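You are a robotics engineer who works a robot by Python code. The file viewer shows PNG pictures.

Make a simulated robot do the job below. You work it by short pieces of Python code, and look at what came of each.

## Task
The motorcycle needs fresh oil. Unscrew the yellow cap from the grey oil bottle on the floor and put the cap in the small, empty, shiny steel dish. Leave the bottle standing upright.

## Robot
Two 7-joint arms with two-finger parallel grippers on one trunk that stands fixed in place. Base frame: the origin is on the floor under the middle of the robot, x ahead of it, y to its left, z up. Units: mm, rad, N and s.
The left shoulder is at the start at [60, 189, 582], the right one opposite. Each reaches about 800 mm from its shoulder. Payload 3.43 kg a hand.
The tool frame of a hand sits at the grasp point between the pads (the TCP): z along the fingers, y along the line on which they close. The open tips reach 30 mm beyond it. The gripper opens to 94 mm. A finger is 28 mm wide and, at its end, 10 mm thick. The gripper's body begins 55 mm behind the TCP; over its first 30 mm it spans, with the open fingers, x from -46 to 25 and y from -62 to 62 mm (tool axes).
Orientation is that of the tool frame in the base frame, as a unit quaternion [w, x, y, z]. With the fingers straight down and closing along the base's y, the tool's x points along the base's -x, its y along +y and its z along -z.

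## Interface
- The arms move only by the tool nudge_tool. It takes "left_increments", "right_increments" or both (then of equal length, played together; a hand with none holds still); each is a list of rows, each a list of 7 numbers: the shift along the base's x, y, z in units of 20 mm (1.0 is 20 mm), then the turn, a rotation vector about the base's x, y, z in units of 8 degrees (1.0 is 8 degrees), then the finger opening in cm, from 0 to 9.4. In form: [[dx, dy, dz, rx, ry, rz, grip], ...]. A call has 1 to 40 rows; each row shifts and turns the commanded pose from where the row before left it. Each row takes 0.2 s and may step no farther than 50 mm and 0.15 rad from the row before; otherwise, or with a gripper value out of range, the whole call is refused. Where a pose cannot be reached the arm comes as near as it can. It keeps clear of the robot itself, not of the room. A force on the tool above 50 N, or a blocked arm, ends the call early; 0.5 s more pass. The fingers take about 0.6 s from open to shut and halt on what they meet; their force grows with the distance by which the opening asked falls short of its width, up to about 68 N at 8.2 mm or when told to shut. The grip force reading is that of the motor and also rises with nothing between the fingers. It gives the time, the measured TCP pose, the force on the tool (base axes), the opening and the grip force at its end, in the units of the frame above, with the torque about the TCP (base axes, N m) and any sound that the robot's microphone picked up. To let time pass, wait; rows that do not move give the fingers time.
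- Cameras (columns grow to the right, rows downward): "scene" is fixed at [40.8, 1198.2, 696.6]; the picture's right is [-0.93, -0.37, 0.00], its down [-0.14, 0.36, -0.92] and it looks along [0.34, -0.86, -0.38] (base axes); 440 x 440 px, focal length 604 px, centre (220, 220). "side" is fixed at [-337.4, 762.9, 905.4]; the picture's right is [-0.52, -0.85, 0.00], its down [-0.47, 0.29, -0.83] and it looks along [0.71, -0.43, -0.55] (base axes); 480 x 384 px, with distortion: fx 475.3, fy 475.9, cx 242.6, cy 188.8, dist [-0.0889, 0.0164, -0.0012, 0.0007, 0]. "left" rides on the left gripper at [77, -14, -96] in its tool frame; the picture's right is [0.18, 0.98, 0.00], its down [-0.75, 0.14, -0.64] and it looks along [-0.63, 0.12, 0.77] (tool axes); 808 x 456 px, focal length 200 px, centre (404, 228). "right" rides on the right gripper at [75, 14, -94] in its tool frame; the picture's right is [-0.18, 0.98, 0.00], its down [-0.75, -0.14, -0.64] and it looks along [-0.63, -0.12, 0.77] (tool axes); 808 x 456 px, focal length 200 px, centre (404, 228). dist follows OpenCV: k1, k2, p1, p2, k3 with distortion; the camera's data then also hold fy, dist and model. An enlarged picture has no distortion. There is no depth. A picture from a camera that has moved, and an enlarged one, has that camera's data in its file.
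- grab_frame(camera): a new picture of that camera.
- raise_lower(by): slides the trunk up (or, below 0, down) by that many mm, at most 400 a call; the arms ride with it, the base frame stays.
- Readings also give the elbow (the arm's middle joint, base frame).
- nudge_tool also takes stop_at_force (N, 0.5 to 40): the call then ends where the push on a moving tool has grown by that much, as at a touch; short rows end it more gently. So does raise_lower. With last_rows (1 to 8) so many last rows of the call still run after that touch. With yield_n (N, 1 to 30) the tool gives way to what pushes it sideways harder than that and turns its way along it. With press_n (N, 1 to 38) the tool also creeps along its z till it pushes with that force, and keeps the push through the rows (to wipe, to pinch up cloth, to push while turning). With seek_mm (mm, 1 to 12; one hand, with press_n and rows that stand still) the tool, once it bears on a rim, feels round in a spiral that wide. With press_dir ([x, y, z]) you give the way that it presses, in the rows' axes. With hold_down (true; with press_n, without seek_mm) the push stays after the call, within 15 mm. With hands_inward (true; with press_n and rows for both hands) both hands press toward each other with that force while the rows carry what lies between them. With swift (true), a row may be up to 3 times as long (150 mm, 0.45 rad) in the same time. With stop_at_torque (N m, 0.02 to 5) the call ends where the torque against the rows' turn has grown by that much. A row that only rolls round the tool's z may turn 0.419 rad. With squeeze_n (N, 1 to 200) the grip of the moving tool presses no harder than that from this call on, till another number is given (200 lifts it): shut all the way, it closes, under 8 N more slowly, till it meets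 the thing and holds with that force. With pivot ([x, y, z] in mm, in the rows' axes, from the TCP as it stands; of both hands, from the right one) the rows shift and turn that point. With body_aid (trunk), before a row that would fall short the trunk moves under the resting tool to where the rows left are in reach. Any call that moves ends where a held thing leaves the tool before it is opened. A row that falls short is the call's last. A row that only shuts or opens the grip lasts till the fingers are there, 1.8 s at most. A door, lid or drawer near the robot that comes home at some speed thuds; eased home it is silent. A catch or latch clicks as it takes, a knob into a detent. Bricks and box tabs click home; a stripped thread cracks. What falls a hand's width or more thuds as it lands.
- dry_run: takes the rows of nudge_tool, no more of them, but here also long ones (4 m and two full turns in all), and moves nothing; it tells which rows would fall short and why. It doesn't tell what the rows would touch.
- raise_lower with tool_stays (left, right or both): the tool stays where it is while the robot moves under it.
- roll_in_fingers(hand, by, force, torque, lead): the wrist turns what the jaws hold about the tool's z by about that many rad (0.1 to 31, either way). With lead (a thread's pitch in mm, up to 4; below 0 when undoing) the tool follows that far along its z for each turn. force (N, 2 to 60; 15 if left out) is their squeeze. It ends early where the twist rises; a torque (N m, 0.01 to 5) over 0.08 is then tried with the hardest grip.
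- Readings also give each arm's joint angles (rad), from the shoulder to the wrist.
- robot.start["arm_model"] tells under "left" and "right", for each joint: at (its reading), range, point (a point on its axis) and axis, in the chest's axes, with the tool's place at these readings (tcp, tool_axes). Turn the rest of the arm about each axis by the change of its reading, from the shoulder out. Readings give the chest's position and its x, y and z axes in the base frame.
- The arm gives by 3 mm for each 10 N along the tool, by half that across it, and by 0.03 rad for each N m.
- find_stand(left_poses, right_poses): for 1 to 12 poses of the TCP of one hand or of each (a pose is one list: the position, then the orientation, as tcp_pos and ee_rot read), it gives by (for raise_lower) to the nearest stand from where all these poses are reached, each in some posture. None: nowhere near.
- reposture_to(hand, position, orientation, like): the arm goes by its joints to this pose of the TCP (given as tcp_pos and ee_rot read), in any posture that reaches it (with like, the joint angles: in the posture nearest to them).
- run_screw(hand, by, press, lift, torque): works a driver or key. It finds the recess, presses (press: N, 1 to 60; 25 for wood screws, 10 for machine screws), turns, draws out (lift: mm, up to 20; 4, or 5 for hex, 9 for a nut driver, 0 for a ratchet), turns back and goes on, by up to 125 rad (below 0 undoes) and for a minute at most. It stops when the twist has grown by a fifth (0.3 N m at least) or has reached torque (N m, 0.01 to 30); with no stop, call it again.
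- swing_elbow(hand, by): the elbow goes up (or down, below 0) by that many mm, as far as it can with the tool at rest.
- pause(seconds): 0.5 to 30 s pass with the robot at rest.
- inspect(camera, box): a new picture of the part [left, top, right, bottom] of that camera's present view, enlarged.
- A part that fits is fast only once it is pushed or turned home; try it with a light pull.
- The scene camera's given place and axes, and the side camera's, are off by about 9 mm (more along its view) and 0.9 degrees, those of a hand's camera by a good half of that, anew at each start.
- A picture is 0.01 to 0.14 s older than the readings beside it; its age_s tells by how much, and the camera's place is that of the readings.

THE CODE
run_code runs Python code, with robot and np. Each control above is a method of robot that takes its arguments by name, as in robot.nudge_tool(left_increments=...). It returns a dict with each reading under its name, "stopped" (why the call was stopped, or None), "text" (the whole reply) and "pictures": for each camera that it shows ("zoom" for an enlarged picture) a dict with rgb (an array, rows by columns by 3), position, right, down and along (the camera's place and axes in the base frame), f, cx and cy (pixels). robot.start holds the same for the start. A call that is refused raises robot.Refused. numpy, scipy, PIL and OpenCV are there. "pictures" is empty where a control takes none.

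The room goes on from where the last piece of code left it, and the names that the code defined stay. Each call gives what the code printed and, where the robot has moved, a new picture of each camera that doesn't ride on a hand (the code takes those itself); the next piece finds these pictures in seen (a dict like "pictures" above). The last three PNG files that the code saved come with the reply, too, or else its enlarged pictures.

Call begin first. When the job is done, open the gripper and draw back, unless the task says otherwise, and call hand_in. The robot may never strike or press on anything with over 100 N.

Request:
begin()

```text
The code runs in /workdir/runs/start0.
time_s: 0.0
left_tcp_pos: [278.4, 427.4, 443.2]
left_ee_rot: [0.0, -0.001, 1.0, -0.001]
left_ft_force: [0.0, 0.0, -1.1]
left_wrist_torque: [-0.01, -0.01, -0.02]
left_opening: 93.8
left_finger_force: 0.2
left_joint angles: [0.831, 0.024, 0.648, 1.813, 0.0, 0.654, -0.831]
left_elbow: [151.1, 284.3, 841.8]
right_tcp_pos: [507.8, 31.3, 433.4]
right_ee_rot: [-0.001, 0.0, 1.0, -0.001]
right_ft_force: [0.4, 0.5, -0.9]
right_wrist_torque: [-0.02, 0.0, 0.01]
right_opening: 94.0
right_finger_force: 0.0
right_joint angles: [-0.454, 0.82, 0.033, 1.339, 0.0, 0.948, 0.454]
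right_elbow: [292.1, -76.1, 767.9]
trunk travel left (down, up): [-154.0, 836.0]
chest position: [1.1, -0.8, 581.1]
chest axes: [[1.0, 0.0, -0.0014], [0.0, 1.0, -0.0013], [0.0014, 0.0013, 1.0]]
at 0 s; pictures: scene, side
```

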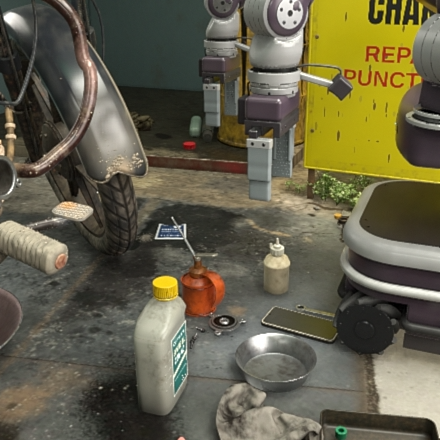

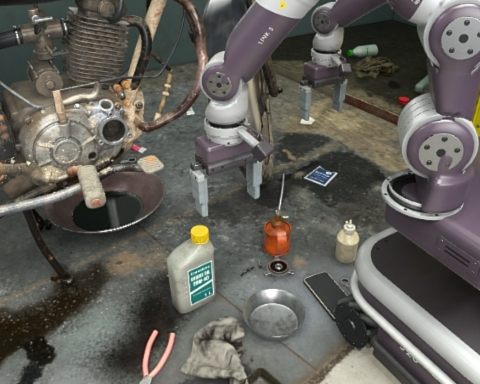

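```python
import numpy as np, json
from PIL import Image
print(robot.start.keys())
print(robot.start['arm_model'])
for k,v in robot.start['pictures'].items():
    print(k,{a:b for a,b in v.items() if a!='rgb'})
L=robot.grab_frame(camera='left'); R=robot.grab_frame(camera='right')
print(L['text'])
for n,p in (('left',L),('right',R)):
    pp=p['pictures'][n]
    print({a:b for a,b in pp.items() if a!='rgb'})
    Image.fromarray(pp['rgb']).save(n+'.png')
```

```text
dict_keys(['stopped', 'text', 'time_s', 'left_tcp_pos', 'left_ee_rot', 'left_ft_force', 'left_wrist_torque', 'left_opening', 'left_finger_force', 'left_joint angles', 'left_elbow', 'right_tcp_pos', 'right_ee_rot', 'right_ft_force', 'right_wrist_torque', 'right_opening', 'right_finger_force', 'right_joint angles', 'right_elbow', 'trunk travel left (down, up)', 'chest position', 'chest axes', 'pictures', 'arm_model'])
{'left': {'at': [0.83008, 0.02531, 0.64752, 1.81357, 0.00017, 0.65467, -0.83025], 'range': [[-2.25147, 2.25147], [-0.31416, 2.70526], [-0.45379, 1.65806], [0.03491, 2.56563], [-2.86234, 2.86234], [-2.00713, 0.95993], [-3.00197, 3.00197]], 'point': [[59.3, 188.2, -99.3], [59.2, 188.1, 0.7], [61.7, 190.9, 159.4], [146.6, 283.8, 262.2], [200.8, 343.0, 214.9], [276.6, 425.9, 69.2], [276.7, 426.0, -0.8]], 'axis': [[-0.0014, -0.0013, 1.0], [-0.738, 0.6748, -0.0002], [-0.738, 0.6748, -0.0002], [-0.738, 0.6748, -0.0002], [-0.4123, -0.4507, 0.7918], [-0.7381, 0.6747, -0.0003], [-0.0018, -0.0015, 1.0]], 'slides': [False, False, False, False, False, False, False], 'tcp': [277.0, 426.2, -135.8], 'tool_axes': [[-1.0, 0.0, -0.0018], [0.0, 1.0, 0.0015], [0.0018, 0.0015, -1.0]]}, 'right': {'at': [-0.45448, 0.8203, 0.03368, 1.33849, 0.00052, 0.94841, 0.45361], 'range': [[-2.25147, 2.25147], [-0.31416, 2.70526], [-0.45379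, 1.65806], [0.03491, 2.56563], [-2.86234, 2.86234], [-2.00713, 0.95993], [-3.00197, 3.00197]], 'point': [[59.3, -189.4, -99.8], [59.2, -189.6, 0.2], [163.4, -138.7, 108.7], [291.3, -76.3, 187.1], [372.7, -36.5, 165.1], [507.2, 29.2, 58.2], [507.3, 29.4, -11.8]], 'axis': [[0.0014, 0.0013, -1.0], [-0.4389, 0.8985, 0.0005], [-0.4389, 0.8985, 0.0005], [-0.4389, 0.8985, 0.0005], [0.7312, 0.3575, -0.581], [-0.4386, 0.8987, 0.001], [0.0018, 0.002, -1.0]], 'slides': [False, False, False, False, False, False, False], 'tcp': [507.5, 29.6, -146.8], 'tool_axes': [[-1.0, -0.0005, -0.0018], [-0.0005, 1.0, 0.002], [0.0018, 0.002, -1.0]]}}
scene {'position': array([  40.8, 1198.2,  696.6]), 'right': array([-0.9286, -0.3712,  0.    ]), 'down': array([-0.1429,  0.3574, -0.9229]), 'along': array([ 0.3426, -0.857 , -0.3849]), 'f': 604.4, 'cx': 220.0, 'cy': 220.0, 'age_s': 0.113}
right {'position': array([434.3,  44.4, 525.8]), 'right': array([ 0.1833,  0.9831, -0.0011]), 'down': array([ 0.7549, -0.14  ,  0.6407]), 'along': array([ 0.6297, -0.1183, -0.7678]), 'f': 199.6, 'cx': 404.0, 'cy': 228.0, 'age_s': 0.107}
left {'position': array([201.4, 414. , 539.1]), 'right': array([-0.1849,  0.9828, -0.0018]), 'down': array([0.7533, 0.1429, 0.6419]), 'along': array([ 0.6312,  0.1173, -0.7667]), 'f': 199.6, 'cx': 404.0, 'cy': 228.0, 'age_s': 0.113}
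side {'position': array([-337.4,  762.9,  905.4]), 'right': array([-0.5201, -0.8541,  0.    ]), 'down': array([-0.4704,  0.2865, -0.8347]), 'along': array([ 0.7129, -0.4341, -0.5508]), 'f': 475.3, 'cx': 242.6, 'cy': 188.8, 'fy': 475.9, 'dist': array([-0.0889,  0.0164, -0.0012,  0.0007,  0.    ]), 'model': 'radial', 'age_s': 0.128}
taken
{'position': array([201.4, 414. , 539.1]), 'right': array([-0.1849,  0.9828, -0.0018]), 'down': array([0.7533, 0.1429, 0.6419]), 'along': array([ 0.6312,  0.1173, -0.7667]), 'f': 199.6, 'cx': 404.0, 'cy': 228.0, 'age_s': 0.113}
{'position': array([434.3,  44.4, 525.8]), 'right': array([ 0.1833,  0.9831, -0.0011]), 'down': array([ 0.7549, -0.14  ,  0.6407]), 'along': array([ 0.6297, -0.1183, -0.7678]), 'f': 199.6, 'cx': 404.0, 'cy': 228.0, 'age_s': 0.107}
at 0 s; pictures: left.png, right.png
```

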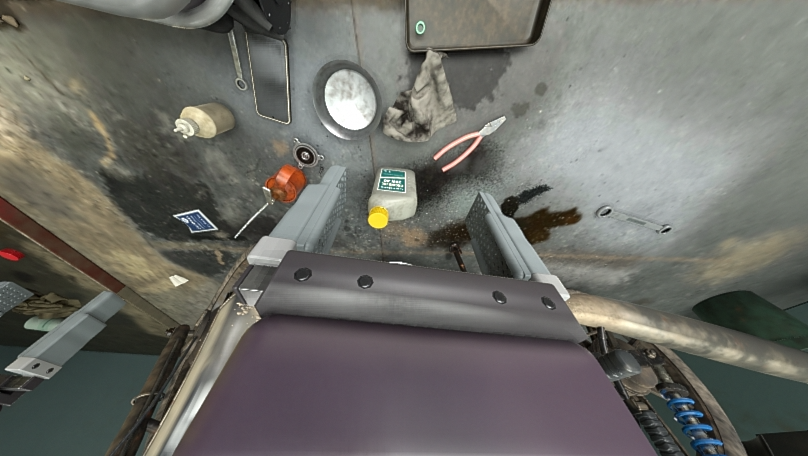

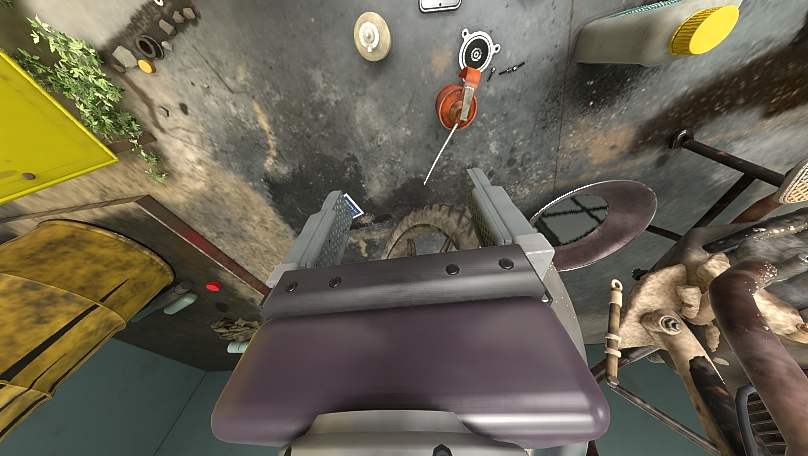

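```python
Z={}
def zoom(cam,box,name):
    r=robot.inspect(camera=cam,box=box)
    p=r['pictures']['zoom']; Z[name]=p
    Image.fromarray(p['rgb']).save(name+'.png')
    print(name,p['rgb'].shape,{a:b for a,b in p.items() if a!='rgb'})
    return p
zoom('scene',[110,250,340,430],'zs')
zoom('side',[150,200,330,350],'zd')
zoom('left',[300,50,460,240],'zl')
```

```text
zs (440, 440, 3) {'position': array([  40.8, 1198.2,  696.6]), 'right': array([-0.9286, -0.3712,  0.    ]), 'down': array([-0.1429,  0.3574, -0.9229]), 'along': array([ 0.3426, -0.857 , -0.3849]), 'f': 1156.3, 'cx': 210.4, 'cy': 19.1, 'age_s': 0.113}
zd (384, 480, 3) {'position': array([-337.4,  762.9,  905.4]), 'right': array([-0.5201, -0.8541,  0.    ]), 'down': array([-0.4704,  0.2865, -0.8347]), 'along': array([ 0.7129, -0.4341, -0.5508]), 'f': 1198.8, 'cx': 246.9, 'cy': -28.4, 'age_s': 0.128}
zl (456, 808, 3) {'position': array([201.4, 414. , 539.1]), 'right': array([-0.1849,  0.9828, -0.0018]), 'down': array([0.7533, 0.1429, 0.6419]), 'along': array([ 0.6312,  0.1173, -0.7667]), 'f': 479.0, 'cx': 461.6, 'cy': 427.2, 'age_s': 0.113}
at 0 s; pictures: zs.png, zd.png, zl.png
```

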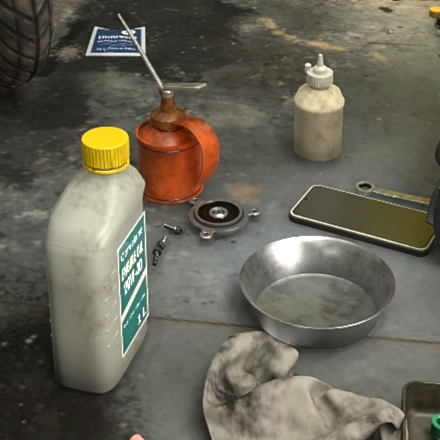

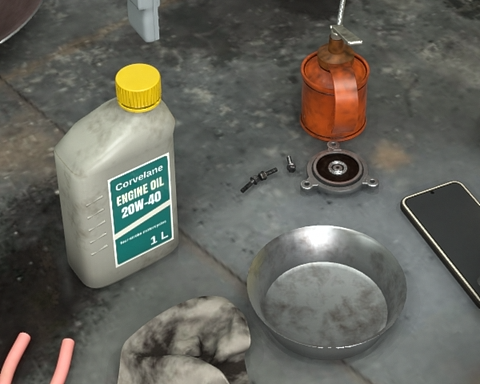

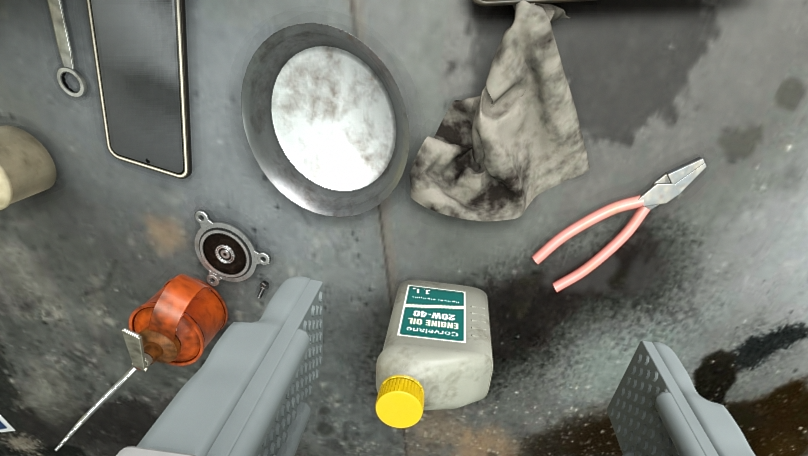

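```python
def ray(p,u,v):
    d=p['along']+p['right']*(u-p['cx'])/p['f']+p['down']*(v-p['cy'])/p.get('fy',p['f'])
    return np.array(p['position'],float), d/np.linalg.norm(d)
def tri(obs):
    A=np.zeros((3,3));b=np.zeros(3);rs=[]
    for p,u,v in obs:
        o,d=ray(p,u,v);M=np.eye(3)-np.outer(d,d);A+=M;b+=M@o;rs.append((o,M))
    x=np.linalg.solve(A,b)
    return x.round(1),[round(float(np.linalg.norm(M@(x-o))),1) for o,M in rs]
def onz(p,u,v,z=0):
    o,d=ray(p,u,v);return (o+d*(z-o[2])/d[2]).round(1)
def proj(p,X):
    d=np.array(X,float)-p['position'];z=d@p['along']
    return np.array([p['cx']+p['f']*(d@p['right'])/z,p['cy']+p['f']*(d@p['down'])/z])
PR=R['pictures']['right'];PL=L['pictures']['left']
print('cap',tri([(Z['zs'],105,137),(Z['zd'],138,77),(Z['zl'],400,408),(PR,716,29)]))
print('cap',tri([(Z['zs'],105,137),(Z['zd'],138,77),(Z['zl'],400,408)]))
print('dish floor',tri([(Z['zd'],326,305),(Z['zl'],334,118)]), onz(Z['zl'],334,118),onz(Z['zd'],326,305))
print('dish rim',tri([(Z['zs'],317,282),(Z['zd'],327,287),(Z['zl'],325,119)]))
print('label corners')
for a,b,c in [((119,245),(107,181),(465,343)),((144,211),(168,153),(399,335)),((123,357),(115,267),(466,292)),((147,313),(172,239),(408,286))]:
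    print(tri([(Z['zs'],*a),(Z['zd'],*b),(Z['zl'],*c)]))
print('oilcan tip',tri([(Z['zs'],120,14),(Z['zl'],56,449),(PR,425,184)]))
print('oilcan top',tri([(Z['zs'],167,93),(Z['zd'],336,30),(PR,464,123)]))
print('oilcan base',onz(Z['zs'],175,190),onz(PR,456,105))
print('white bottle top',tri([(Z['zs'],320,55),(PR,370,49)]))
zoom('right',[560,0,760,110],'zr')
zoom('side',[0,0,240,200],'zd2')
zoom('scene',[0,0,220,330],'zs2')
```

```text
cap (array([465.1, 398.7, 207.8]), [4.5, 5.6, 9.3, 6.4])
cap (array([455.9, 403.7, 215.8]), [2.7, 6.3, 4.3])
dish floor (array([283.4, 305. ,  22.1]), [6.1, 6.1]) [290.1 305.9   0. ] [296.  287.9   0. ]
dish rim (array([286.6, 301.6,  39.4]), [2.7, 5.7, 4.4])
label corners
(array([421.2, 455.4, 144.1]), [1.2, 4.3, 4.3])
(array([426.9, 391.9, 140.8]), [2.5, 6.6, 5.5])
(array([421.7, 456.1,  29.3]), [2.8, 5.5, 5.4])
(array([427.6, 391. ,  28. ]), [1.6, 5.8, 5.6])
oilcan tip (array([619.8,  51.2, 167.9]), [3.8, 4.0, 4.0])
oilcan top (array([527.9, 128.9, 122.4]), [8.2, 6.8, 12.7])
oilcan base [508.4 138.8   0. ] [530.3 145.7   0. ]
white bottle top (array([397.7,  -7.7, 127.2]), [14.0, 14.0])
zr (456, 808, 3) {'position': array([434.3,  44.4, 525.8]), 'right': array([ 0.1833,  0.9831, -0.0011]), 'down': array([ 0.7549, -0.14  ,  0.6407]), 'along': array([ 0.6297, -0.1183, -0.7678]), 'f': 806.4, 'cx': -630.2, 'cy': 921.1, 'age_s': 0.107}
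zd2 (384, 480, 3) {'position': array([-337.4,  762.9,  905.4]), 'right': array([-0.5201, -0.8541,  0.    ]), 'down': array([-0.4704,  0.2865, -0.8347]), 'along': array([ 0.7129, -0.4341, -0.5508]), 'f': 881.3, 'cx': 473.0, 'cy': 362.3, 'age_s': 0.128}
zs2 (440, 440, 3) {'position': array([  40.8, 1198.2,  696.6]), 'right': array([-0.9286, -0.3712,  0.    ]), 'down': array([-0.1429,  0.3574, -0.9229]), 'along': array([ 0.3426, -0.857 , -0.3849]), 'f': 805.9, 'cx': 293.3, 'cy': 293.3, 'age_s': 0.113}
at 0 s; pictures: zr.png, zd2.png, zs2.png
```

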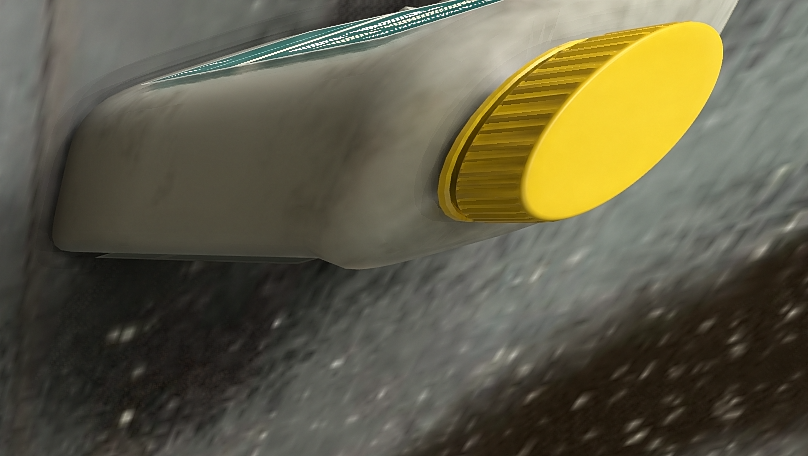

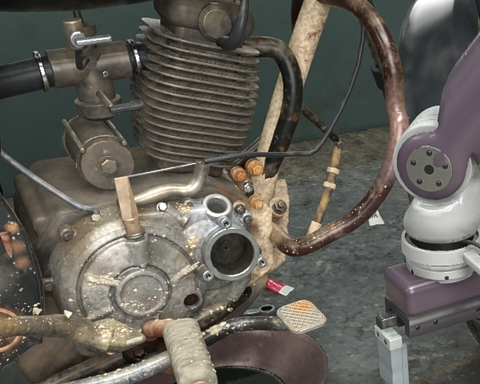

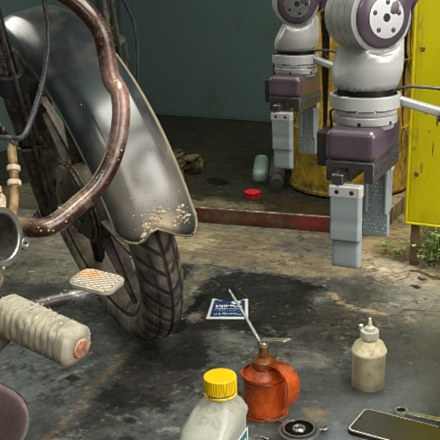

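```python
from scipy.spatial.transform import Rotation as Rot
print('pedal',tri([(Z['zs2'],97,281),(Z['zd2'],301,316)]))
print('peg tip',tri([(Z['zs2'],82,348),(robot.start['pictures']['side'],97,203)]))
def q_of(M):
    x,y,z,w=Rot.from_matrix(M).as_quat(); return [w,x,y,z]
def M_of(q):
    return Rot.from_quat([q[1],q[2],q[3],q[0]]).as_matrix()
def side_M(a,e,camup):
    a=np.radians(a);e=np.radians(e)
    z=np.array([np.sin(a)*np.cos(e),np.cos(a)*np.cos(e),-np.sin(e)])
    up=np.array([np.sin(a)*np.sin(e),np.cos(a)*np.sin(e),np.cos(e)])
    x=up if camup else -up
    return np.column_stack([x,np.cross(z,x),z])
for camup in (False,True):
  for a in (-5,0,5,10):
    for e in (15,25,35):
        r=robot.find_stand(right_poses=[[457,385,125]+q_of(side_M(a,e,camup))])
        print(camup,a,e,r['text'][:150])
```

```text
pedal (array([596.6, 448.2, 338.4]), [2.3, 2.3])
peg tip (array([509.7, 601.1, 334.9]), [1.9, 1.9])
False -5 15 by: None
False -5 25 by: None
False -5 35 by: None
False 0 15 by: None
False 0 25 by: None
False 0 35 by: None
False 5 15 by: None
False 5 25 by: None
False 5 35 by: None
False 10 15 by: None
False 10 25 by: None
False 10 35 by: None
True -5 15 by: None
True -5 25 by: None
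True -5 35 by: None
True 0 15 by: None
True 0 25 by: None
True 0 35 by: None
True 5 15 by: None
True 5 25 by: None
True 5 35 by: None
True 10 15 by: None
True 10 25 by: None
True 10 35 by: None
at 0 s; pictures: scene, side
```

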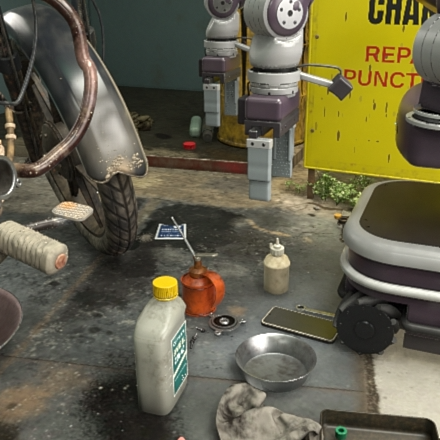

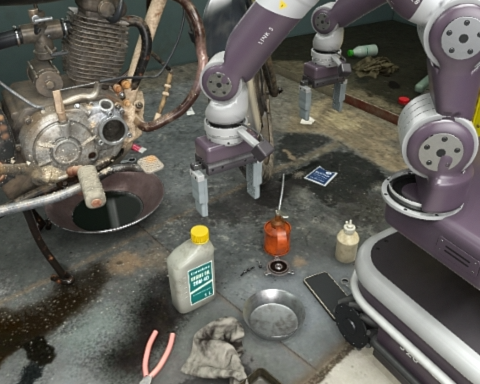

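```python
from scipy.optimize import least_squares
AM=robot.start['arm_model']
def fk(hand,q,chest=np.array([1.1,-0.8,581.1])):
    m=AM[hand];Rm=np.eye(3);t=np.zeros(3);pts=[]
    for i in range(7):
        p=np.array(m['point'][i]);a=np.array(m['axis'][i]);a=a/np.linalg.norm(a)
        pts.append(Rm@p+t+chest)
        Ri=Rot.from_rotvec(a*(q[i]-m['at'][i])).as_matrix()
        t=t+Rm@(p-Ri@p);Rm=Rm@Ri
    return Rm@np.array(m['tcp'])+t+chest, Rm@np.array(m['tool_axes']).T, np.array(pts)
def ik(hand,pos,M,chest,n=12,q0=None):
    rg=np.array(AM[hand]['range']);out=[];rs=np.random.RandomState(0)
    def f(q):
        p,Rm,_=fk(hand,q,chest)
        return np.r_[(p-pos),200*Rot.from_matrix(Rm@M.T).as_rotvec()]
    for k in range(n):
        s=rs.uniform(rg[:,0],rg[:,1]) if (q0 is None or k) else np.clip(q0,rg[:,0]+.03,rg[:,1]-.03)
        r=least_squares(f,s,bounds=(rg[:,0]+.02,rg[:,1]-.02),max_nfev=60)
        out.append((round(np.linalg.norm(r.fun),1),r.x.round(2)))
    out.sort(key=lambda x:x[0]);return out
low=np.array([1.1,-0.8,581.1-154])
for camup in (False,True):
  for a,e in ((0,25),(10,25),(20,25)):
    print(camup,a,e,ik('right',np.array([457,385,125]),side_M(a,e,camup),low,n=5)[:2])
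for pos in ([457,385,150],[457,350,140],[440,320,130],[420,280,130],[400,200,130]):
  for a,e in ((0,25),(10,20),(20,20),(30,20)):
    print(pos,a,e,[robot.find_stand(right_poses=[pos+q_of(side_M(a,e,c))])['text'] for c in (False,True)])
```

```text
False 0 25 [(np.float64(1.9), array([-0.78,  1.94, -0.21,  0.34, -1.67, -0.7 ,  1.3 ])), (np.float64(88.8), array([-0.92,  1.6 , -0.21,  1.22,  2.76,  0.64,  2.98]))]
False 10 25 [(np.float64(0.0), array([-0.82,  1.86, -0.43,  0.9 , -1.16, -0.57,  0.83])), (np.float64(70.2), array([-0.93,  1.61, -0.21,  1.18,  2.84,  0.6 ,  2.98]))]
False 20 25 [(np.float64(15.2), array([-0.9 ,  1.47,  0.13,  0.89, -0.47, -0.53,  0.27])), (np.float64(63.5), array([-0.92,  1.61, -0.21,  1.16,  2.84,  0.6 ,  2.98]))]
True 0 25 [(np.float64(2.0), array([-0.78,  1.94, -0.21,  0.34, -1.67, -0.7 , -1.84])), (np.float64(13.3), array([-0.79,  1.64,  0.36,  0.08,  1.49,  0.65,  1.28]))]
True 10 25 [(np.float64(0.0), array([-0.82,  1.56,  0.28,  0.4 , -1.29, -0.54, -2.17])), (np.float64(11.3), array([-0.83,  1.46,  0.62,  0.08,  1.75,  0.48,  1.11]))]
True 20 25 [(np.float64(1.9), array([-0.88,  1.78, -0.42,  1.09, -0.66, -0.51, -2.69])), (np.float64(45.6), array([-0.98,  1.4 ,  0.72,  0.05,  0.03, -0.15,  2.98]))]
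[457, 385, 150] 0 25 ['by: None', 'by: None']
[457, 385, 150] 10 20 ['by: None', 'by: None']
[457, 385, 150] 20 20 ['by: None', 'by: None']
[457, 385, 150] 30 20 ['by: None', 'by: None']
[457, 350, 140] 0 25 ['by: None', 'by: None']
[457, 350, 140] 10 20 ['by: None', 'by: None']
[457, 350, 140] 20 20 ['by: -100.0', 'by: -100.0']
[457, 350, 140] 30 20 ['by: -100.0', 'by: -100.0']
[440, 320, 130] 0 25 ['by: None', 'by: None']
[440, 320, 130] 10 20 ['by: -100.0', 'by: -100.0']
[440, 320, 130] 20 20 ['by: -100.0', 'by: -100.0']
[440, 320, 130] 30 20 ['by: -100.0', 'by: -100.0']
[420, 280, 130] 0 25 ['by: -100.0', 'by: -100.0']
[420, 280, 130] 10 20 ['by: -100.0', 'by: -100.0']
[420, 280, 130] 20 20 ['by: -100.0', 'by: -100.0']
[420, 280, 130] 30 20 ['by: -100.0', 'by: -100.0']
[400, 200, 130] 0 25 ['by: -100.0', 'by: -100.0']
[400, 200, 130] 10 20 ['by: -100.0', 'by: -100.0']
[400, 200, 130] 20 20 ['by: -100.0', 'by: -100.0']
[400, 200, 130] 30 20 ['by: -100.0', 'by: -100.0']
at 0 s; pictures: scene, side
```

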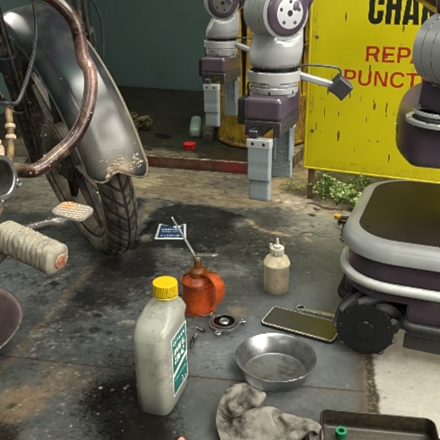

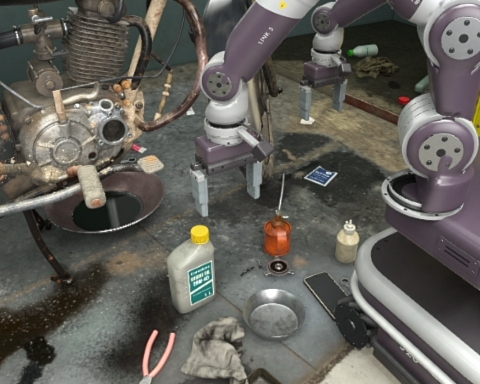

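```python
S=dict(robot.start)
G={'left':9.4,'right':9.4}
def upd(r,show=True):
    global S
    S.update({k:v for k,v in r.items() if k!='pictures'})
    if show:
        print('stopped:',r['stopped'])
        for h in ('left','right'):
            if h+'_tcp_pos' in r:
                print(h,r[h+'_tcp_pos'],r[h+'_ee_rot'],'F',r[h+'_ft_force'],'T',r[h+'_wrist_torque'],'open',r[h+'_opening'],r[h+'_finger_force'],'q',r.get(h+'_joint angles'))
    return r
def pose(h): return np.array(S[h+'_tcp_pos'],float),M_of(S[h+'_ee_rot'])
def rows_to(h,pos=None,M=None,grip=None,step=20,rstep=0.1,start=None):
    p0,M0=pose(h) if start is None else start
    d=np.zeros(3) if pos is None else np.array(pos,float)-p0
    rv=np.zeros(3) if M is None else Rot.from_matrix(M@M0.T).as_rotvec()
    n=int(max(1,np.ceil(np.linalg.norm(d)/step),np.ceil(np.linalg.norm(rv)/rstep)))
    g=G[h] if grip is None else grip
    return [list(map(float,np.r_[d/n/20,rv/n/np.radians(8),g])) for _ in range(n)]
def go(h,pos=None,M=None,grip=None,step=20,rstep=0.1,show=True,**kw):
    rows=rows_to(h,pos,M,grip,step,rstep)
    if grip is not None: G[h]=grip
    for i in range(0,len(rows),40):
        r=upd(robot.nudge_tool(**{h+'_increments':rows[i:i+40]},**kw),show)
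        if r['stopped']: break
    return r
def down_M(yaw=0):
    return Rot.from_euler('z',yaw,degrees=True).as_matrix()@np.diag([-1.,1,-1])
def grab(cam,name):
    p=robot.grab_frame(camera=cam)['pictures'][cam];Z[name]=p
    Image.fromarray(p['rgb']).save(name+'.png');return p
def zoom(cam,box,name):
    r=robot.inspect(camera=cam,box=[int(b) for b in box])
    p=r['pictures']['zoom']; Z[name]=p
    Image.fromarray(p['rgb']).save(name+'.png');return p
r=go('right',[440,31,450])
print(r['text'])
r=upd(robot.raise_lower(by=-150)); print(r['text'])
grab('left','l1')
```

```text
stopped: None
left [277.9, 427.5, 443.1] [0.0, -0.001, 1.0, -0.001] F [0.6, -0.5, -0.1] T [-0.02, 0.03, -0.01] open 93.8 0.0 q [0.831, 0.026, 0.648, 1.813, 0.0, 0.656, -0.831]
right [439.6, 30.0, 450.7] [-0.001, 0.0, 1.0, -0.002] F [0.1, 0.7, 0.3] T [-0.01, 0.01, -0.01] open 94.0 0.0 q [-0.522, 0.583, 0.112, 1.621, 0.0, 0.827, 0.52]
time_s: 1.8
left_tcp_pos: [277.9, 427.5, 443.1]
left_ee_rot: [0.0, -0.001, 1.0, -0.001]
left_ft_force: [0.6, -0.5, -0.1]
left_wrist_torque: [-0.02, 0.03, -0.01]
left_opening: 93.8
left_finger_force: 0.0
left_joint angles: [0.831, 0.026, 0.648, 1.813, 0.0, 0.656, -0.831]
left_elbow: [151.1, 284.3, 841.8]
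right_tcp_pos: [439.6, 30.0, 450.7]
right_ee_rot: [-0.001, 0.0, 1.0, -0.002]
right_ft_force: [0.1, 0.7, 0.3]
right_wrist_torque: [-0.01, 0.01, -0.01]
right_opening: 94.0
right_finger_force: 0.0
right_joint angles: [-0.522, 0.583, 0.112, 1.621, 0.0, 0.827, 0.52]
right_elbow: [243.4, -79.3, 815.1]
right joints allow a turn about the tool's z of: [2.443, -3.491]
trunk travel left (down, up): [-154.0, 836.0]
chest position: [1.0, -0.8, 581.1]
chest axes: [[1.0, 0.0, -0.0012], [0.0, 1.0, -0.0012], [0.0012, 0.0012, 1.0]]
stopped: None
left [277.8, 427.3, 294.8] [0.0, -0.001, 1.0, -0.001] F [-1.0, -0.3, 0.7] T [0.01, 0.03, 0.04] open 93.8 0.0 q [0.829, 0.019, 0.665, 1.799, 0.0, 0.658, -0.829]
right [439.6, 30.5, 301.8] [-0.001, 0.0, 1.0, -0.002] F [-0.1, 0.2, 0.4] T [-0.01, -0.02, 0.01] open 94.0 0.0 q [-0.522, 0.588, 0.105, 1.623, 0.0, 0.827, 0.522]
time_s: 4.2
left_tcp_pos: [277.8, 427.3, 294.8]
left_ee_rot: [0.0, -0.001, 1.0, -0.001]
left_ft_force: [-1.0, -0.3, 0.7]
left_wrist_torque: [0.01, 0.03, 0.04]
left_opening: 93.8
left_finger_force: 0.0
left_joint angles: [0.829, 0.019, 0.665, 1.799, 0.0, 0.658, -0.829]
left_elbow: [149.3, 284.9, 694.9]
right_tcp_pos: [439.6, 30.5, 301.8]
right_ee_rot: [-0.001, 0.0, 1.0, -0.002]
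right_ft_force: [-0.1, 0.2, 0.4]
right_wrist_torque: [-0.01, -0.02, 0.01]
right_opening: 94.0
right_finger_force: 0.0
right_joint angles: [-0.522, 0.588, 0.105, 1.623, 0.0, 0.827, 0.522]
right_elbow: [246.5, -79.7, 663.7]
trunk travel left (down, up): [-4.0, 986.0]
chest position: [0.7, 0.4, 432.8]
chest axes: [[1.0, 0.0, -0.0012], [0.0, 1.0, -0.0013], [0.0012, 0.0013, 1.0]]
at 4 s; pictures: scene, side, l1.png
```

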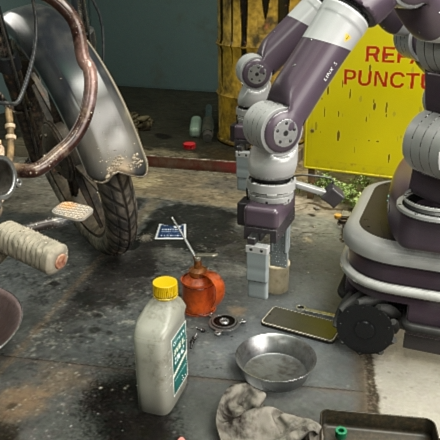

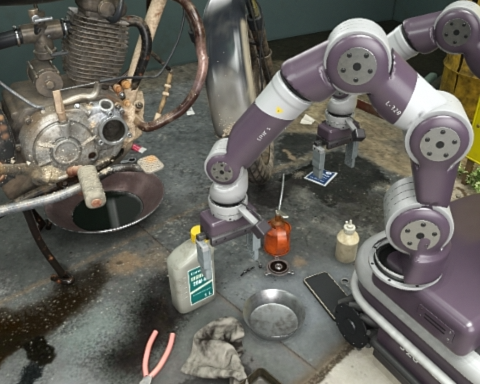

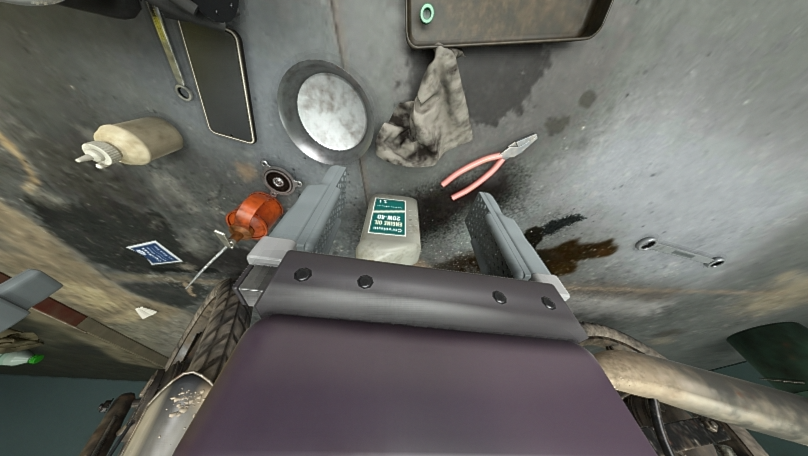

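```python
def closest(pa,uva,pb,uvbs):
    out=[tri([(pa,*uva),(pb,*b)]) for b in uvbs]
    return min(out,key=lambda t:t[1][0])
def densify(pts,n=15):
    pts=np.array(pts,float);return np.concatenate([np.linspace(a,b,n) for a,b in zip(pts[:-1],pts[1:])])
cur=densify([(15,232),(50,222),(85,200),(112,170),(120,130),(117,100),(100,75),(85,40),(78,0)])
for uv in [(295,245),(345,222),(380,190),(398,140),(398,90),(380,40),(350,5)]:
    print('guard',closest(Z['zd2'],uv,Z['zs2'],cur))
zoom('left',[260,40,480,270],'l1z')
go('left',[390,402,295])
grab('left','l2'); 
u,v=proj(Z['l2'],[455,410,180]);print(u,v)
zoom('left',[u-100,v-80,u+100,v+60],'l2z')
```

```text
guard (array([732.4, 398.8, 371.3]), [0.0, 0.0])
guard (array([640.4, 360. , 431.8]), [0.3, 0.3])
guard (array([651.1, 303.2, 460.5]), [0.6, 0.6])
guard (array([669.7, 264.1, 513.9]), [0.3, 0.3])
guard (array([719.7, 236. , 562.6]), [0.3, 0.3])
guard (array([719.2, 258.6, 630. ]), [0.6, 0.6])
guard (array([695.7, 302.2, 663.3]), [17.1, 17.1])
stopped: None
left [389.1, 400.1, 293.7] [0.0, -0.001, 1.0, -0.001] F [-0.6, -0.1, 0.3] T [0.04, -0.02, -0.02] open 93.8 0.1 q [0.572, 0.237, 0.581, 1.555, 0.0, 0.77, -0.574]
right [439.2, 29.6, 300.6] [-0.001, 0.0, 1.0, -0.002] F [0.7, 0.3, -0.1] T [0.02, 0.0, 0.01] open 94.0 0.0 q [-0.522, 0.586, 0.106, 1.625, 0.0, 0.824, 0.52]
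402.15294959915536 209.09443911807915
at 7 s; pictures: scene, side, l1z.png, l2.png, l2z.png
```

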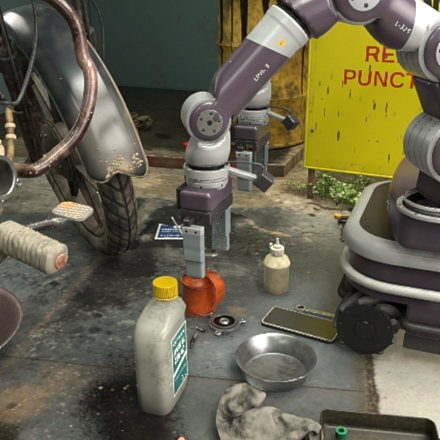

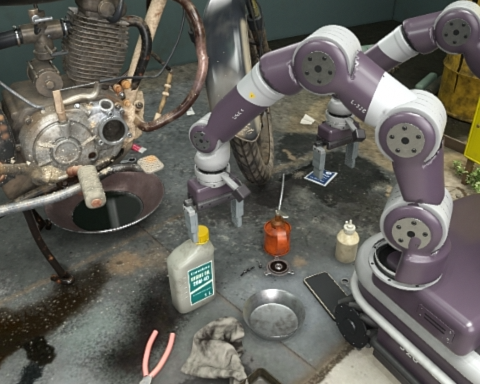

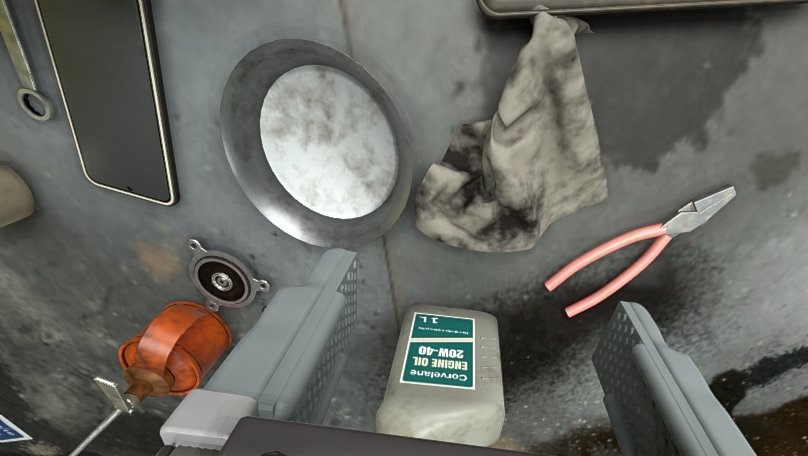

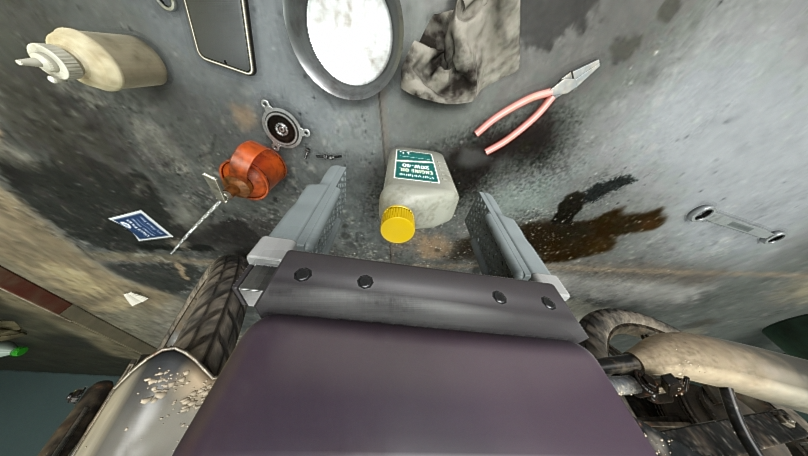

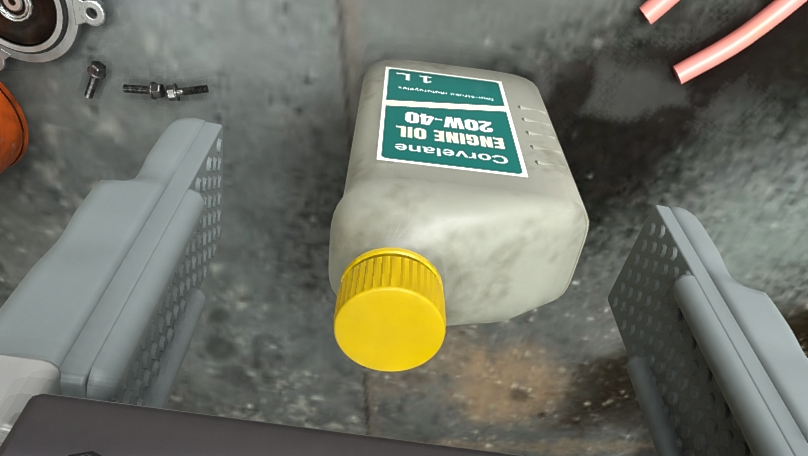

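```python
TP={}
TP['l2z']=(np.array([389.1,400.1,293.7]),M_of([0.0,-0.001,1.0,-0.001]))
TP['l1z']=(np.array([277.8,427.3,294.8]),M_of([0.0,-0.001,1.0,-0.001]))
TP['zl']=(np.array([278.4,427.4,443.2]),M_of([0.0,-0.001,1.0,-0.001]))
def look(h,X,name,w=200):
    p=robot.grab_frame(camera=h)['pictures'][h];Z[name+'_full']=p
    u,v=proj(p,X);hh=w*456/808
    l=np.clip(u-w/2,0,808-w);t=np.clip(v-hh/2,0,456-hh)
    TP[name]=pose(h)
    return zoom(h,[l,t,l+w,t+hh],name)
for nm,yaw in (('a0',0),('a1',-75),('a2',75)):
    r=go('left',[457,402,275],down_M(yaw),rstep=0.14)
    robot.pause(seconds=0.5)
    look('left',[457,415,170],nm,260)
print(r['text'])
```

```text
stopped: None
left [456.8, 403.0, 274.8] [-0.002, 0.0, 1.0, 0.0] F [-0.7, 0.5, 0.8] T [0.01, -0.01, 0.01] open 93.8 0.0 q [0.496, 0.482, 0.497, 1.307, 0.0, 0.857, -0.496]
right [439.2, 29.6, 300.5] [-0.001, 0.0, 1.0, -0.002] F [-0.4, 0.0, 0.3] T [0.0, 0.0, 0.05] open 94.0 0.1 q [-0.522, 0.586, 0.106, 1.627, 0.0, 0.824, 0.52]
stopped: None
left [458.8, 403.0, 275.2] [0.001, 0.61, 0.792, -0.001] F [-0.6, 0.3, -0.2] T [0.02, -0.01, 0.02] open 93.8 0.0 q [0.494, 0.482, 0.496, 1.312, 0.003, 0.85, -1.81]
right [439.3, 29.6, 300.4] [-0.001, 0.0, 1.0, -0.002] F [-0.4, 0.3, -0.5] T [0.01, -0.01, 0.02] open 94.0 0.1 q [-0.522, 0.586, 0.106, 1.625, 0.0, 0.824, 0.52]
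stopped: None
left [455.9, 399.8, 276.8] [-0.002, -0.611, 0.791, 0.001] F [-0.1, -0.1, -0.1] T [0.0, -0.01, -0.01] open 93.8 0.0 q [0.489, 0.478, 0.49, 1.326, -0.002, 0.848, 0.827]
right [439.2, 29.6, 300.5] [-0.001, 0.0, 1.0, -0.002] F [0.2, -0.1, 1.1] T [0.0, -0.01, 0.01] open 94.0 0.1 q [-0.522, 0.586, 0.106, 1.625, 0.0, 0.824, 0.52]
time_s: 15.3
left_tcp_pos: [455.9, 399.8, 276.8]
left_ee_rot: [-0.002, -0.611, 0.791, 0.001]
left_ft_force: [-0.1, -0.1, -0.1]
left_wrist_torque: [0.0, -0.01, -0.01]
left_opening: 93.8
left_finger_force: 0.0
left_joint angles: [0.489, 0.478, 0.49, 1.326, -0.002, 0.848, 0.827]
left_elbow: [256.7, 292.9, 635.5]
right_tcp_pos: [439.2, 29.6, 300.5]
right_ee_rot: [-0.001, 0.0, 1.0, -0.002]
right_ft_force: [0.2, -0.1, 1.1]
right_wrist_torque: [0.0, -0.01, 0.01]
right_opening: 94.0
right_finger_force: 0.1
right_joint angles: [-0.522, 0.586, 0.106, 1.625, 0.0, 0.824, 0.52]
right_elbow: [246.5, -79.7, 663.7]
left joints allow a turn about the tool's z of: [3.84, -2.094]
trunk travel left (down, up): [-4.0, 986.0]
chest position: [1.0, 0.3, 432.7]
chest axes: [[1.0, 0.0, -0.0018], [0.0, 1.0, -0.0012], [0.0018, 0.0012, 1.0]]
at 16 s; pictures: scene, side, a0.png, a1.png, a2.png
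```

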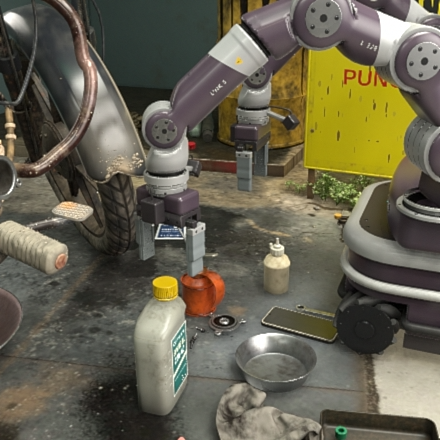

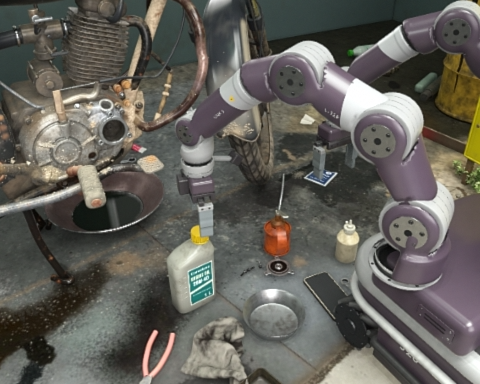

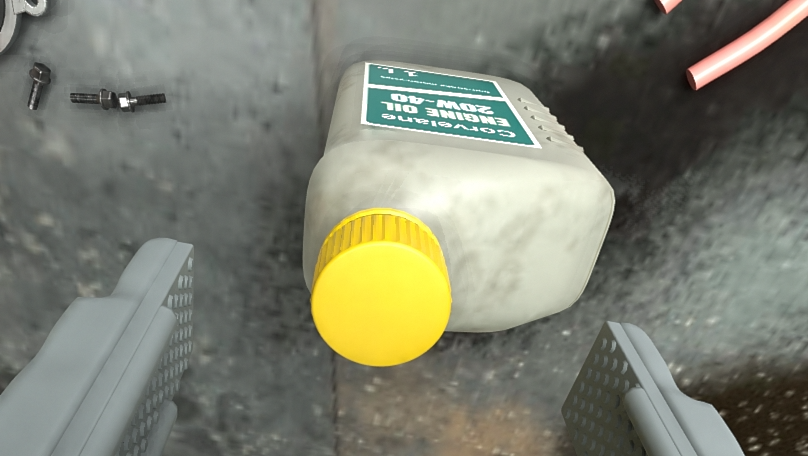

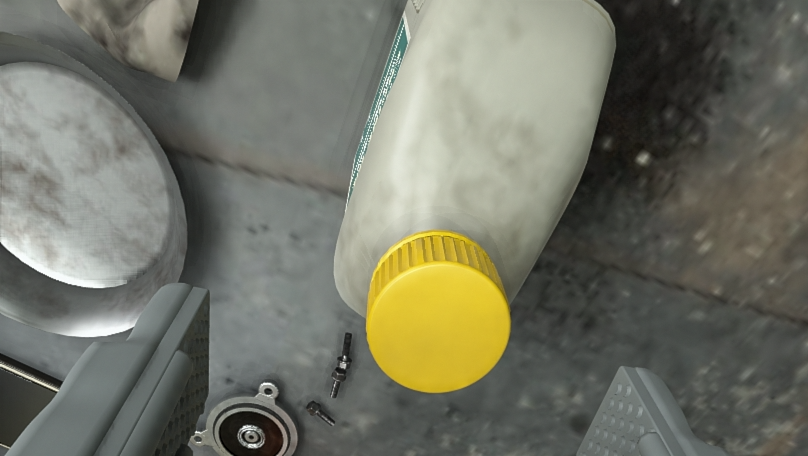

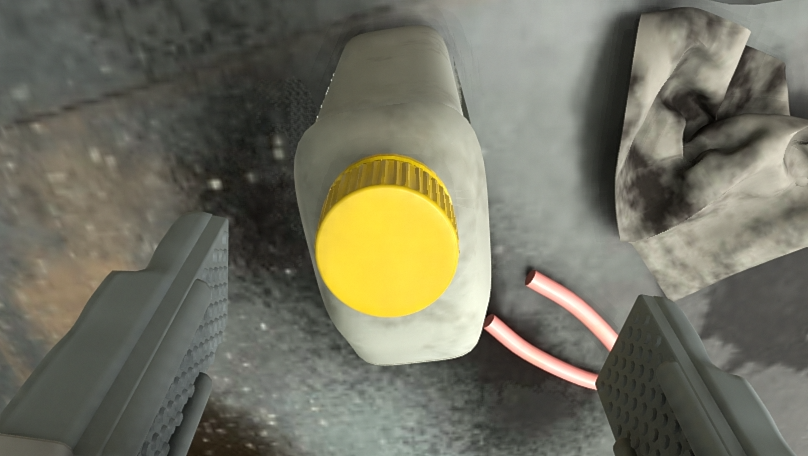

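```python
obs={
'cap':{'zl':(400,408),'l2z':(390,329),'a0':(381.5,303.5),'a1':(438,327.5),'a2':(387,251)},
'plA':{'zl':(538,260),'l1z':(550,287),'l2z':(648,14),'a2':(530,279)},
'plB':{'zl':(557,287),'l1z':(570,312),'l2z':(683,74),'a0':(694,78),'a2':(489,323)},
'cover':{'zl':(225,254),'l1z':(221,281),'l2z':(14,7),'a1':(251,436)},
'bolt':{'l2z':(97,69),'a0':(40,71),'a1':(313,408),'zl':(264,284)},
'TL':{'zl':(399,335),'l1z':(400,381),'l2z':(376,160),'a0':(361,123)},
'TR':{'zl':(465,343),'l1z':(475,389),'l2z':(527,177),'a0':(541,148)},
'BL':{'zl':(408,286),'l1z':(415,312),'l2z':(386,67),'a0':(365,63)},
'BR':{'zl':(466,292),'l1z':(475,319),'l2z':(502,82),'a0':(496,82)},
'dishfl':{'zl':(334,118),'l1z':(329,142)},
}
def corr(p,c):
    q=dict(p);B=np.column_stack([p['right'],p['down'],p['along']])
    q['position']=p['position']+B@c[:3];B2=B@Rot.from_rotvec(c[3:6]).as_matrix()
    q['right'],q['down'],q['along']=B2.T;return q
names=list(obs)
x0=np.r_[np.zeros(6),np.concatenate([tri([(Z[k],*uv) for k,uv in obs[n].items()])[0] for n in names])]
def res(x):
    r=[x[:3]/3.0,x[3:6]/0.006]
    for i,n in enumerate(names):
        for k,uv in obs[n].items():
            r.append((proj(corr(Z[k],x[:6]),x[6+3*i:9+3*i])-uv)/1.5)
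    return np.concatenate(r)
sol=least_squares(res,x0);CL=sol.x[:6]
print(CL,np.sqrt(np.mean(sol.fun**2)))
PT={n:sol.x[6+3*i:9+3*i] for i,n in enumerate(names)}
for i,n in enumerate(names): print(n,PT[n].round(1),x0[6+3*i:9+3*i])
zc=PT['cap'][2]
c=corr(Z['a2'],CL)
print('cap dia',onz(c,316,251,zc),onz(c,458,251,zc),onz(c,387,317,zc),onz(c,387,185,zc))
c=corr(Z['a0'],CL)
print('cap dia',onz(c,311,303,zc),onz(c,452,303,zc))
for z in (185,190,195): print('ring',z,onz(c,385,209,z))
for z in (140,150,160):
    print(z,'a2 sides',onz(corr(Z['a2'],CL),294,170,z),onz(corr(Z['a2'],CL),491,250,z),'a0 ends',onz(c,304,240,z),onz(c,613,200,z), 'a1',onz(corr(Z['a1'],CL),600,100,z))
print('bottom',onz(corr(Z['a2'],CL),390,27,5),onz(corr(Z['a2'],CL),345,45,5),onz(corr(Z['a2'],CL),445,40,5))
c=corr(Z['l1z'],CL)
for z in (25,35,45): print('rim',z,[onz(c,*uv,z) for uv in ((221,120),(412,165),(295,39),(340,247))])
print('rag',[onz(c,*uv,5) for uv in ((420,230),(480,252),(535,250),(607,195))])
```

```text
[-4.94351940e+00 -1.68450209e-01 -1.54998066e-01 -3.92864505e-03
  3.37502138e-03 -7.95669368e-03] 0.7350464793615669
cap [466.4 403.5 209.6] [465.7 406.8 207.7]
plA [387.  529.    4.4] [384.4 532.3   5.1]
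plB [413.9 561.8   3.6] [411.6 565.1   4. ]
cover [446.8 186.9  12. ] [447.4 184.7  -0. ]
bolt [478.  223.9   2.1] [479.1 223.1  -9.4]
TL [438.  390.5 134.4] [437.  394.9 131. ]
TR [433.2 455.5 135.2] [432.1 459.9 133.4]
BL [438.2 390.4  19.9] [436.2 394.7  17.7]
BR [433.5 456.5  20. ] [431.8 460.9  18.6]
dishfl [290.4 304.2  18.9] [285.8 310.6  24.4]
cap dia [486.3 402.1 209.6] [445.9 404.8 209.6] [468.  425.3 209.6] [464.5 384.6 209.6]
cap dia [469.9 383.5 209.6] [461.8 423.7 209.6]
ring 185 [447.7 401.1 185. ]
ring 190 [445.9 400.6 190. ]
ring 195 [444.1 400.2 195. ]
140 a2 sides [502.6 402.6 140. ] [428.6 439.6 140. ] a0 ends [481.7 376.6 140. ] [444.1 487.1 140. ] a1 [495.6 467.9 140. ]
150 a2 sides [500.5 399.2 150. ] [429.8 434.6 150. ] a0 ends [477.3 377.  150. ] [441.3 482.7 150. ] a1 [492.2 468.  150. ]
160 a2 sides [498.5 395.8 160. ] [430.9 429.7 160. ] a0 ends [473.  377.3 160. ] [438.6 478.3 160. ] a1 [488.9 468.2 160. ]
bottom [467.7 379.4   5. ] [491.8 386.    5. ] [439.7 387.1   5. ]
rim 25 [array([289.6, 222.5,  25. ]), array([292.6, 373.4,  25. ]), array([227.8, 284.2,  25. ]), array([376.9, 312.8,  25. ])]
rim 35 [array([287.3, 227.6,  35. ]), array([290.2, 374.4,  35. ]), array([227.2, 287.6,  35. ]), array([372.2, 315.5,  35. ])]
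rim 45 [array([284.9, 232.7,  45. ]), array([287.7, 375.3,  45. ]), array([226.5, 291. ,  45. ]), array([367.5, 318.1,  45. ])]
rag [array([353.6, 384.8,   5. ]), array([364.1, 446.9,   5. ]), array([351.2, 501. ,   5. ]), array([287.7, 550.6,   5. ])]
at 16 s; pictures: none, as the robot has not moved
```

```python
chest=np.array(S['chest position'])
C0=np.array([464.3,430.])
for sh,a in (((0,0),-4),((0,0),16),((-15,-22),10),((-15,-22),16),((-20,-30),16),((-20,-30),20)):
    u=np.array([np.sin(np.radians(a)),np.cos(np.radians(a))])
    c=C0+sh
    for e,z in ((15,115),(22,115),(30,110)):
        pos=np.r_[c-37*u,z];M=side_M(a,e,False)
        wr=pos-205*M[:,2]
        s=ik('right',pos,M,chest,n=1,q0=[-0.82,1.6,0.1,0.7,-1.0,-0.55,0.8])[0]
        rows=rows_to('right',pos,M,step=1000,rstep=10)
        t=robot.dry_run(right_increments=rows)['text']
        print(sh,a,e,pos.round(),round(np.linalg.norm(wr-[60,-189,433])),s,'|',t[:260])
```

```text
(0, 0) -4 15 [467. 393. 115.] 629 (np.float64(27.7), array([-0.76,  2.01, -0.21,  0.34, -1.41, -0.77,  1.04])) | right hand would fall short: row 1 (row 1: the arm is stretched; short by 28.0 mm and 0.14 rad; no clear posture reaches the last pose from here; with body_aid the robot looks for a place from which the rows are in reach)
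(0, 0) -4 22 [467. 393. 115.] 623 (np.float64(23.9), array([-0.77,  1.97, -0.21,  0.34, -1.59, -0.72,  1.19])) | right hand would fall short: row 1 (row 1: the arm is stretched; short by 27.0 mm and 0.122 rad; no clear posture reaches the last pose from here; with body_aid the robot looks for a place from which the rows are in reach)
(0, 0) -4 30 [467. 393. 110.] 623 (np.float64(23.9), array([-0.78,  1.94, -0.21,  0.34, -1.81, -0.68,  1.37])) | right hand would fall short: row 1 (row 1: the arm is stretched; short by 28.0 mm and 0.122 rad; no clear posture reaches the last pose from here; with body_aid the robot looks for a place from which the rows are in reach)
(0, 0) 16 15 [454. 394. 115.] 583 (np.float64(0.0), array([-0.86,  1.74,  0.09,  0.5 , -0.76, -0.62,  0.54])) | every row is in reach
(0, 0) 16 22 [454. 394. 115.] 579 (np.float64(0.0), array([-0.87,  1.68,  0.05,  0.62, -0.87, -0.52,  0.63])) | every row is in reach
(0, 0) 16 30 [454. 394. 110.] 582 (np.float64(0.0), array([-0.88,  1.74, -0.16,  0.72, -1.14, -0.4 ,  0.89])) | every row is in reach
(-15, -22) 10 15 [443. 372. 115.] 570 (np.float64(0.0), array([-0.81,  1.64,  0.13,  0.68, -0.86, -0.78,  0.52])) | every row is in reach
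(-15, -22) 10 22 [443. 372. 115.] 566 (np.float64(0.0), array([-0.82,  1.57,  0.15,  0.72, -0.96, -0.66,  0.61])) | every row is in reach
(-15, -22) 10 30 [443. 372. 110.] 567 (np.float64(0.0), array([-0.83,  1.54,  0.13,  0.73, -1.17, -0.53,  0.8 ])) | every row is in reach
(-15, -22) 16 15 [439. 372. 115.] 560 (np.float64(0.0), array([-0.85,  1.6 ,  0.12,  0.82, -0.62, -0.78,  0.35])) | every row is in reach
(-15, -22) 16 22 [439. 372. 115.] 555 (np.float64(0.0), array([-0.86,  1.68, -0.19,  1.06, -0.68, -0.67,  0.39])) | every row is in reach
(-15, -22) 16 30 [439. 372. 110.] 557 (np.float64(0.0), array([-0.87,  1.43,  0.31,  0.68, -0.93, -0.46,  0.65])) | every row is in reach
(-20, -30) 16 15 [434. 364. 115.] 551 (np.float64(0.0), array([-0.85,  1.52,  0.24,  0.8 , -0.61, -0.81,  0.33])) | every row is in reach
(-20, -30) 16 22 [434. 364. 115.] 547 (np.float64(0.0), array([-0.86,  1.61, -0.12,  1.1 , -0.64, -0.71,  0.35])) | every row is in reach
(-20, -30) 16 30 [434. 364. 110.] 549 (np.float64(0.0), array([-0.87,  1.35,  0.47,  0.62, -0.91, -0.47,  0.64])) | every row is in reach
(-20, -30) 20 15 [432. 365. 115.] 546 (np.float64(0.0), array([-0.88,  1.46,  0.35,  0.76, -0.47, -0.79,  0.25])) | right hand would fall short: row 1 (row 1: joint 3 at its end (1 is at the shoulder); short by 132.0 mm and 0.593 rad; another posture of the arm reaches the last pose; with body_aid the robot looks for a place from which the rows are in reach)
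(-20, -30) 20 22 [432. 365. 115.] 542 (np.float64(0.0), array([-0.89,  1.36,  0.46,  0.71, -0.55, -0.62,  0.33])) | every row is in reach
(-20, -30) 20 30 [432. 365. 110.] 543 (np.float64(0.0), array([-0.9 ,  1.48,  0.07,  1.01, -0.6 , -0.51,  0.37])) | every row is in reach
at 16 s; pictures: scene, side
```

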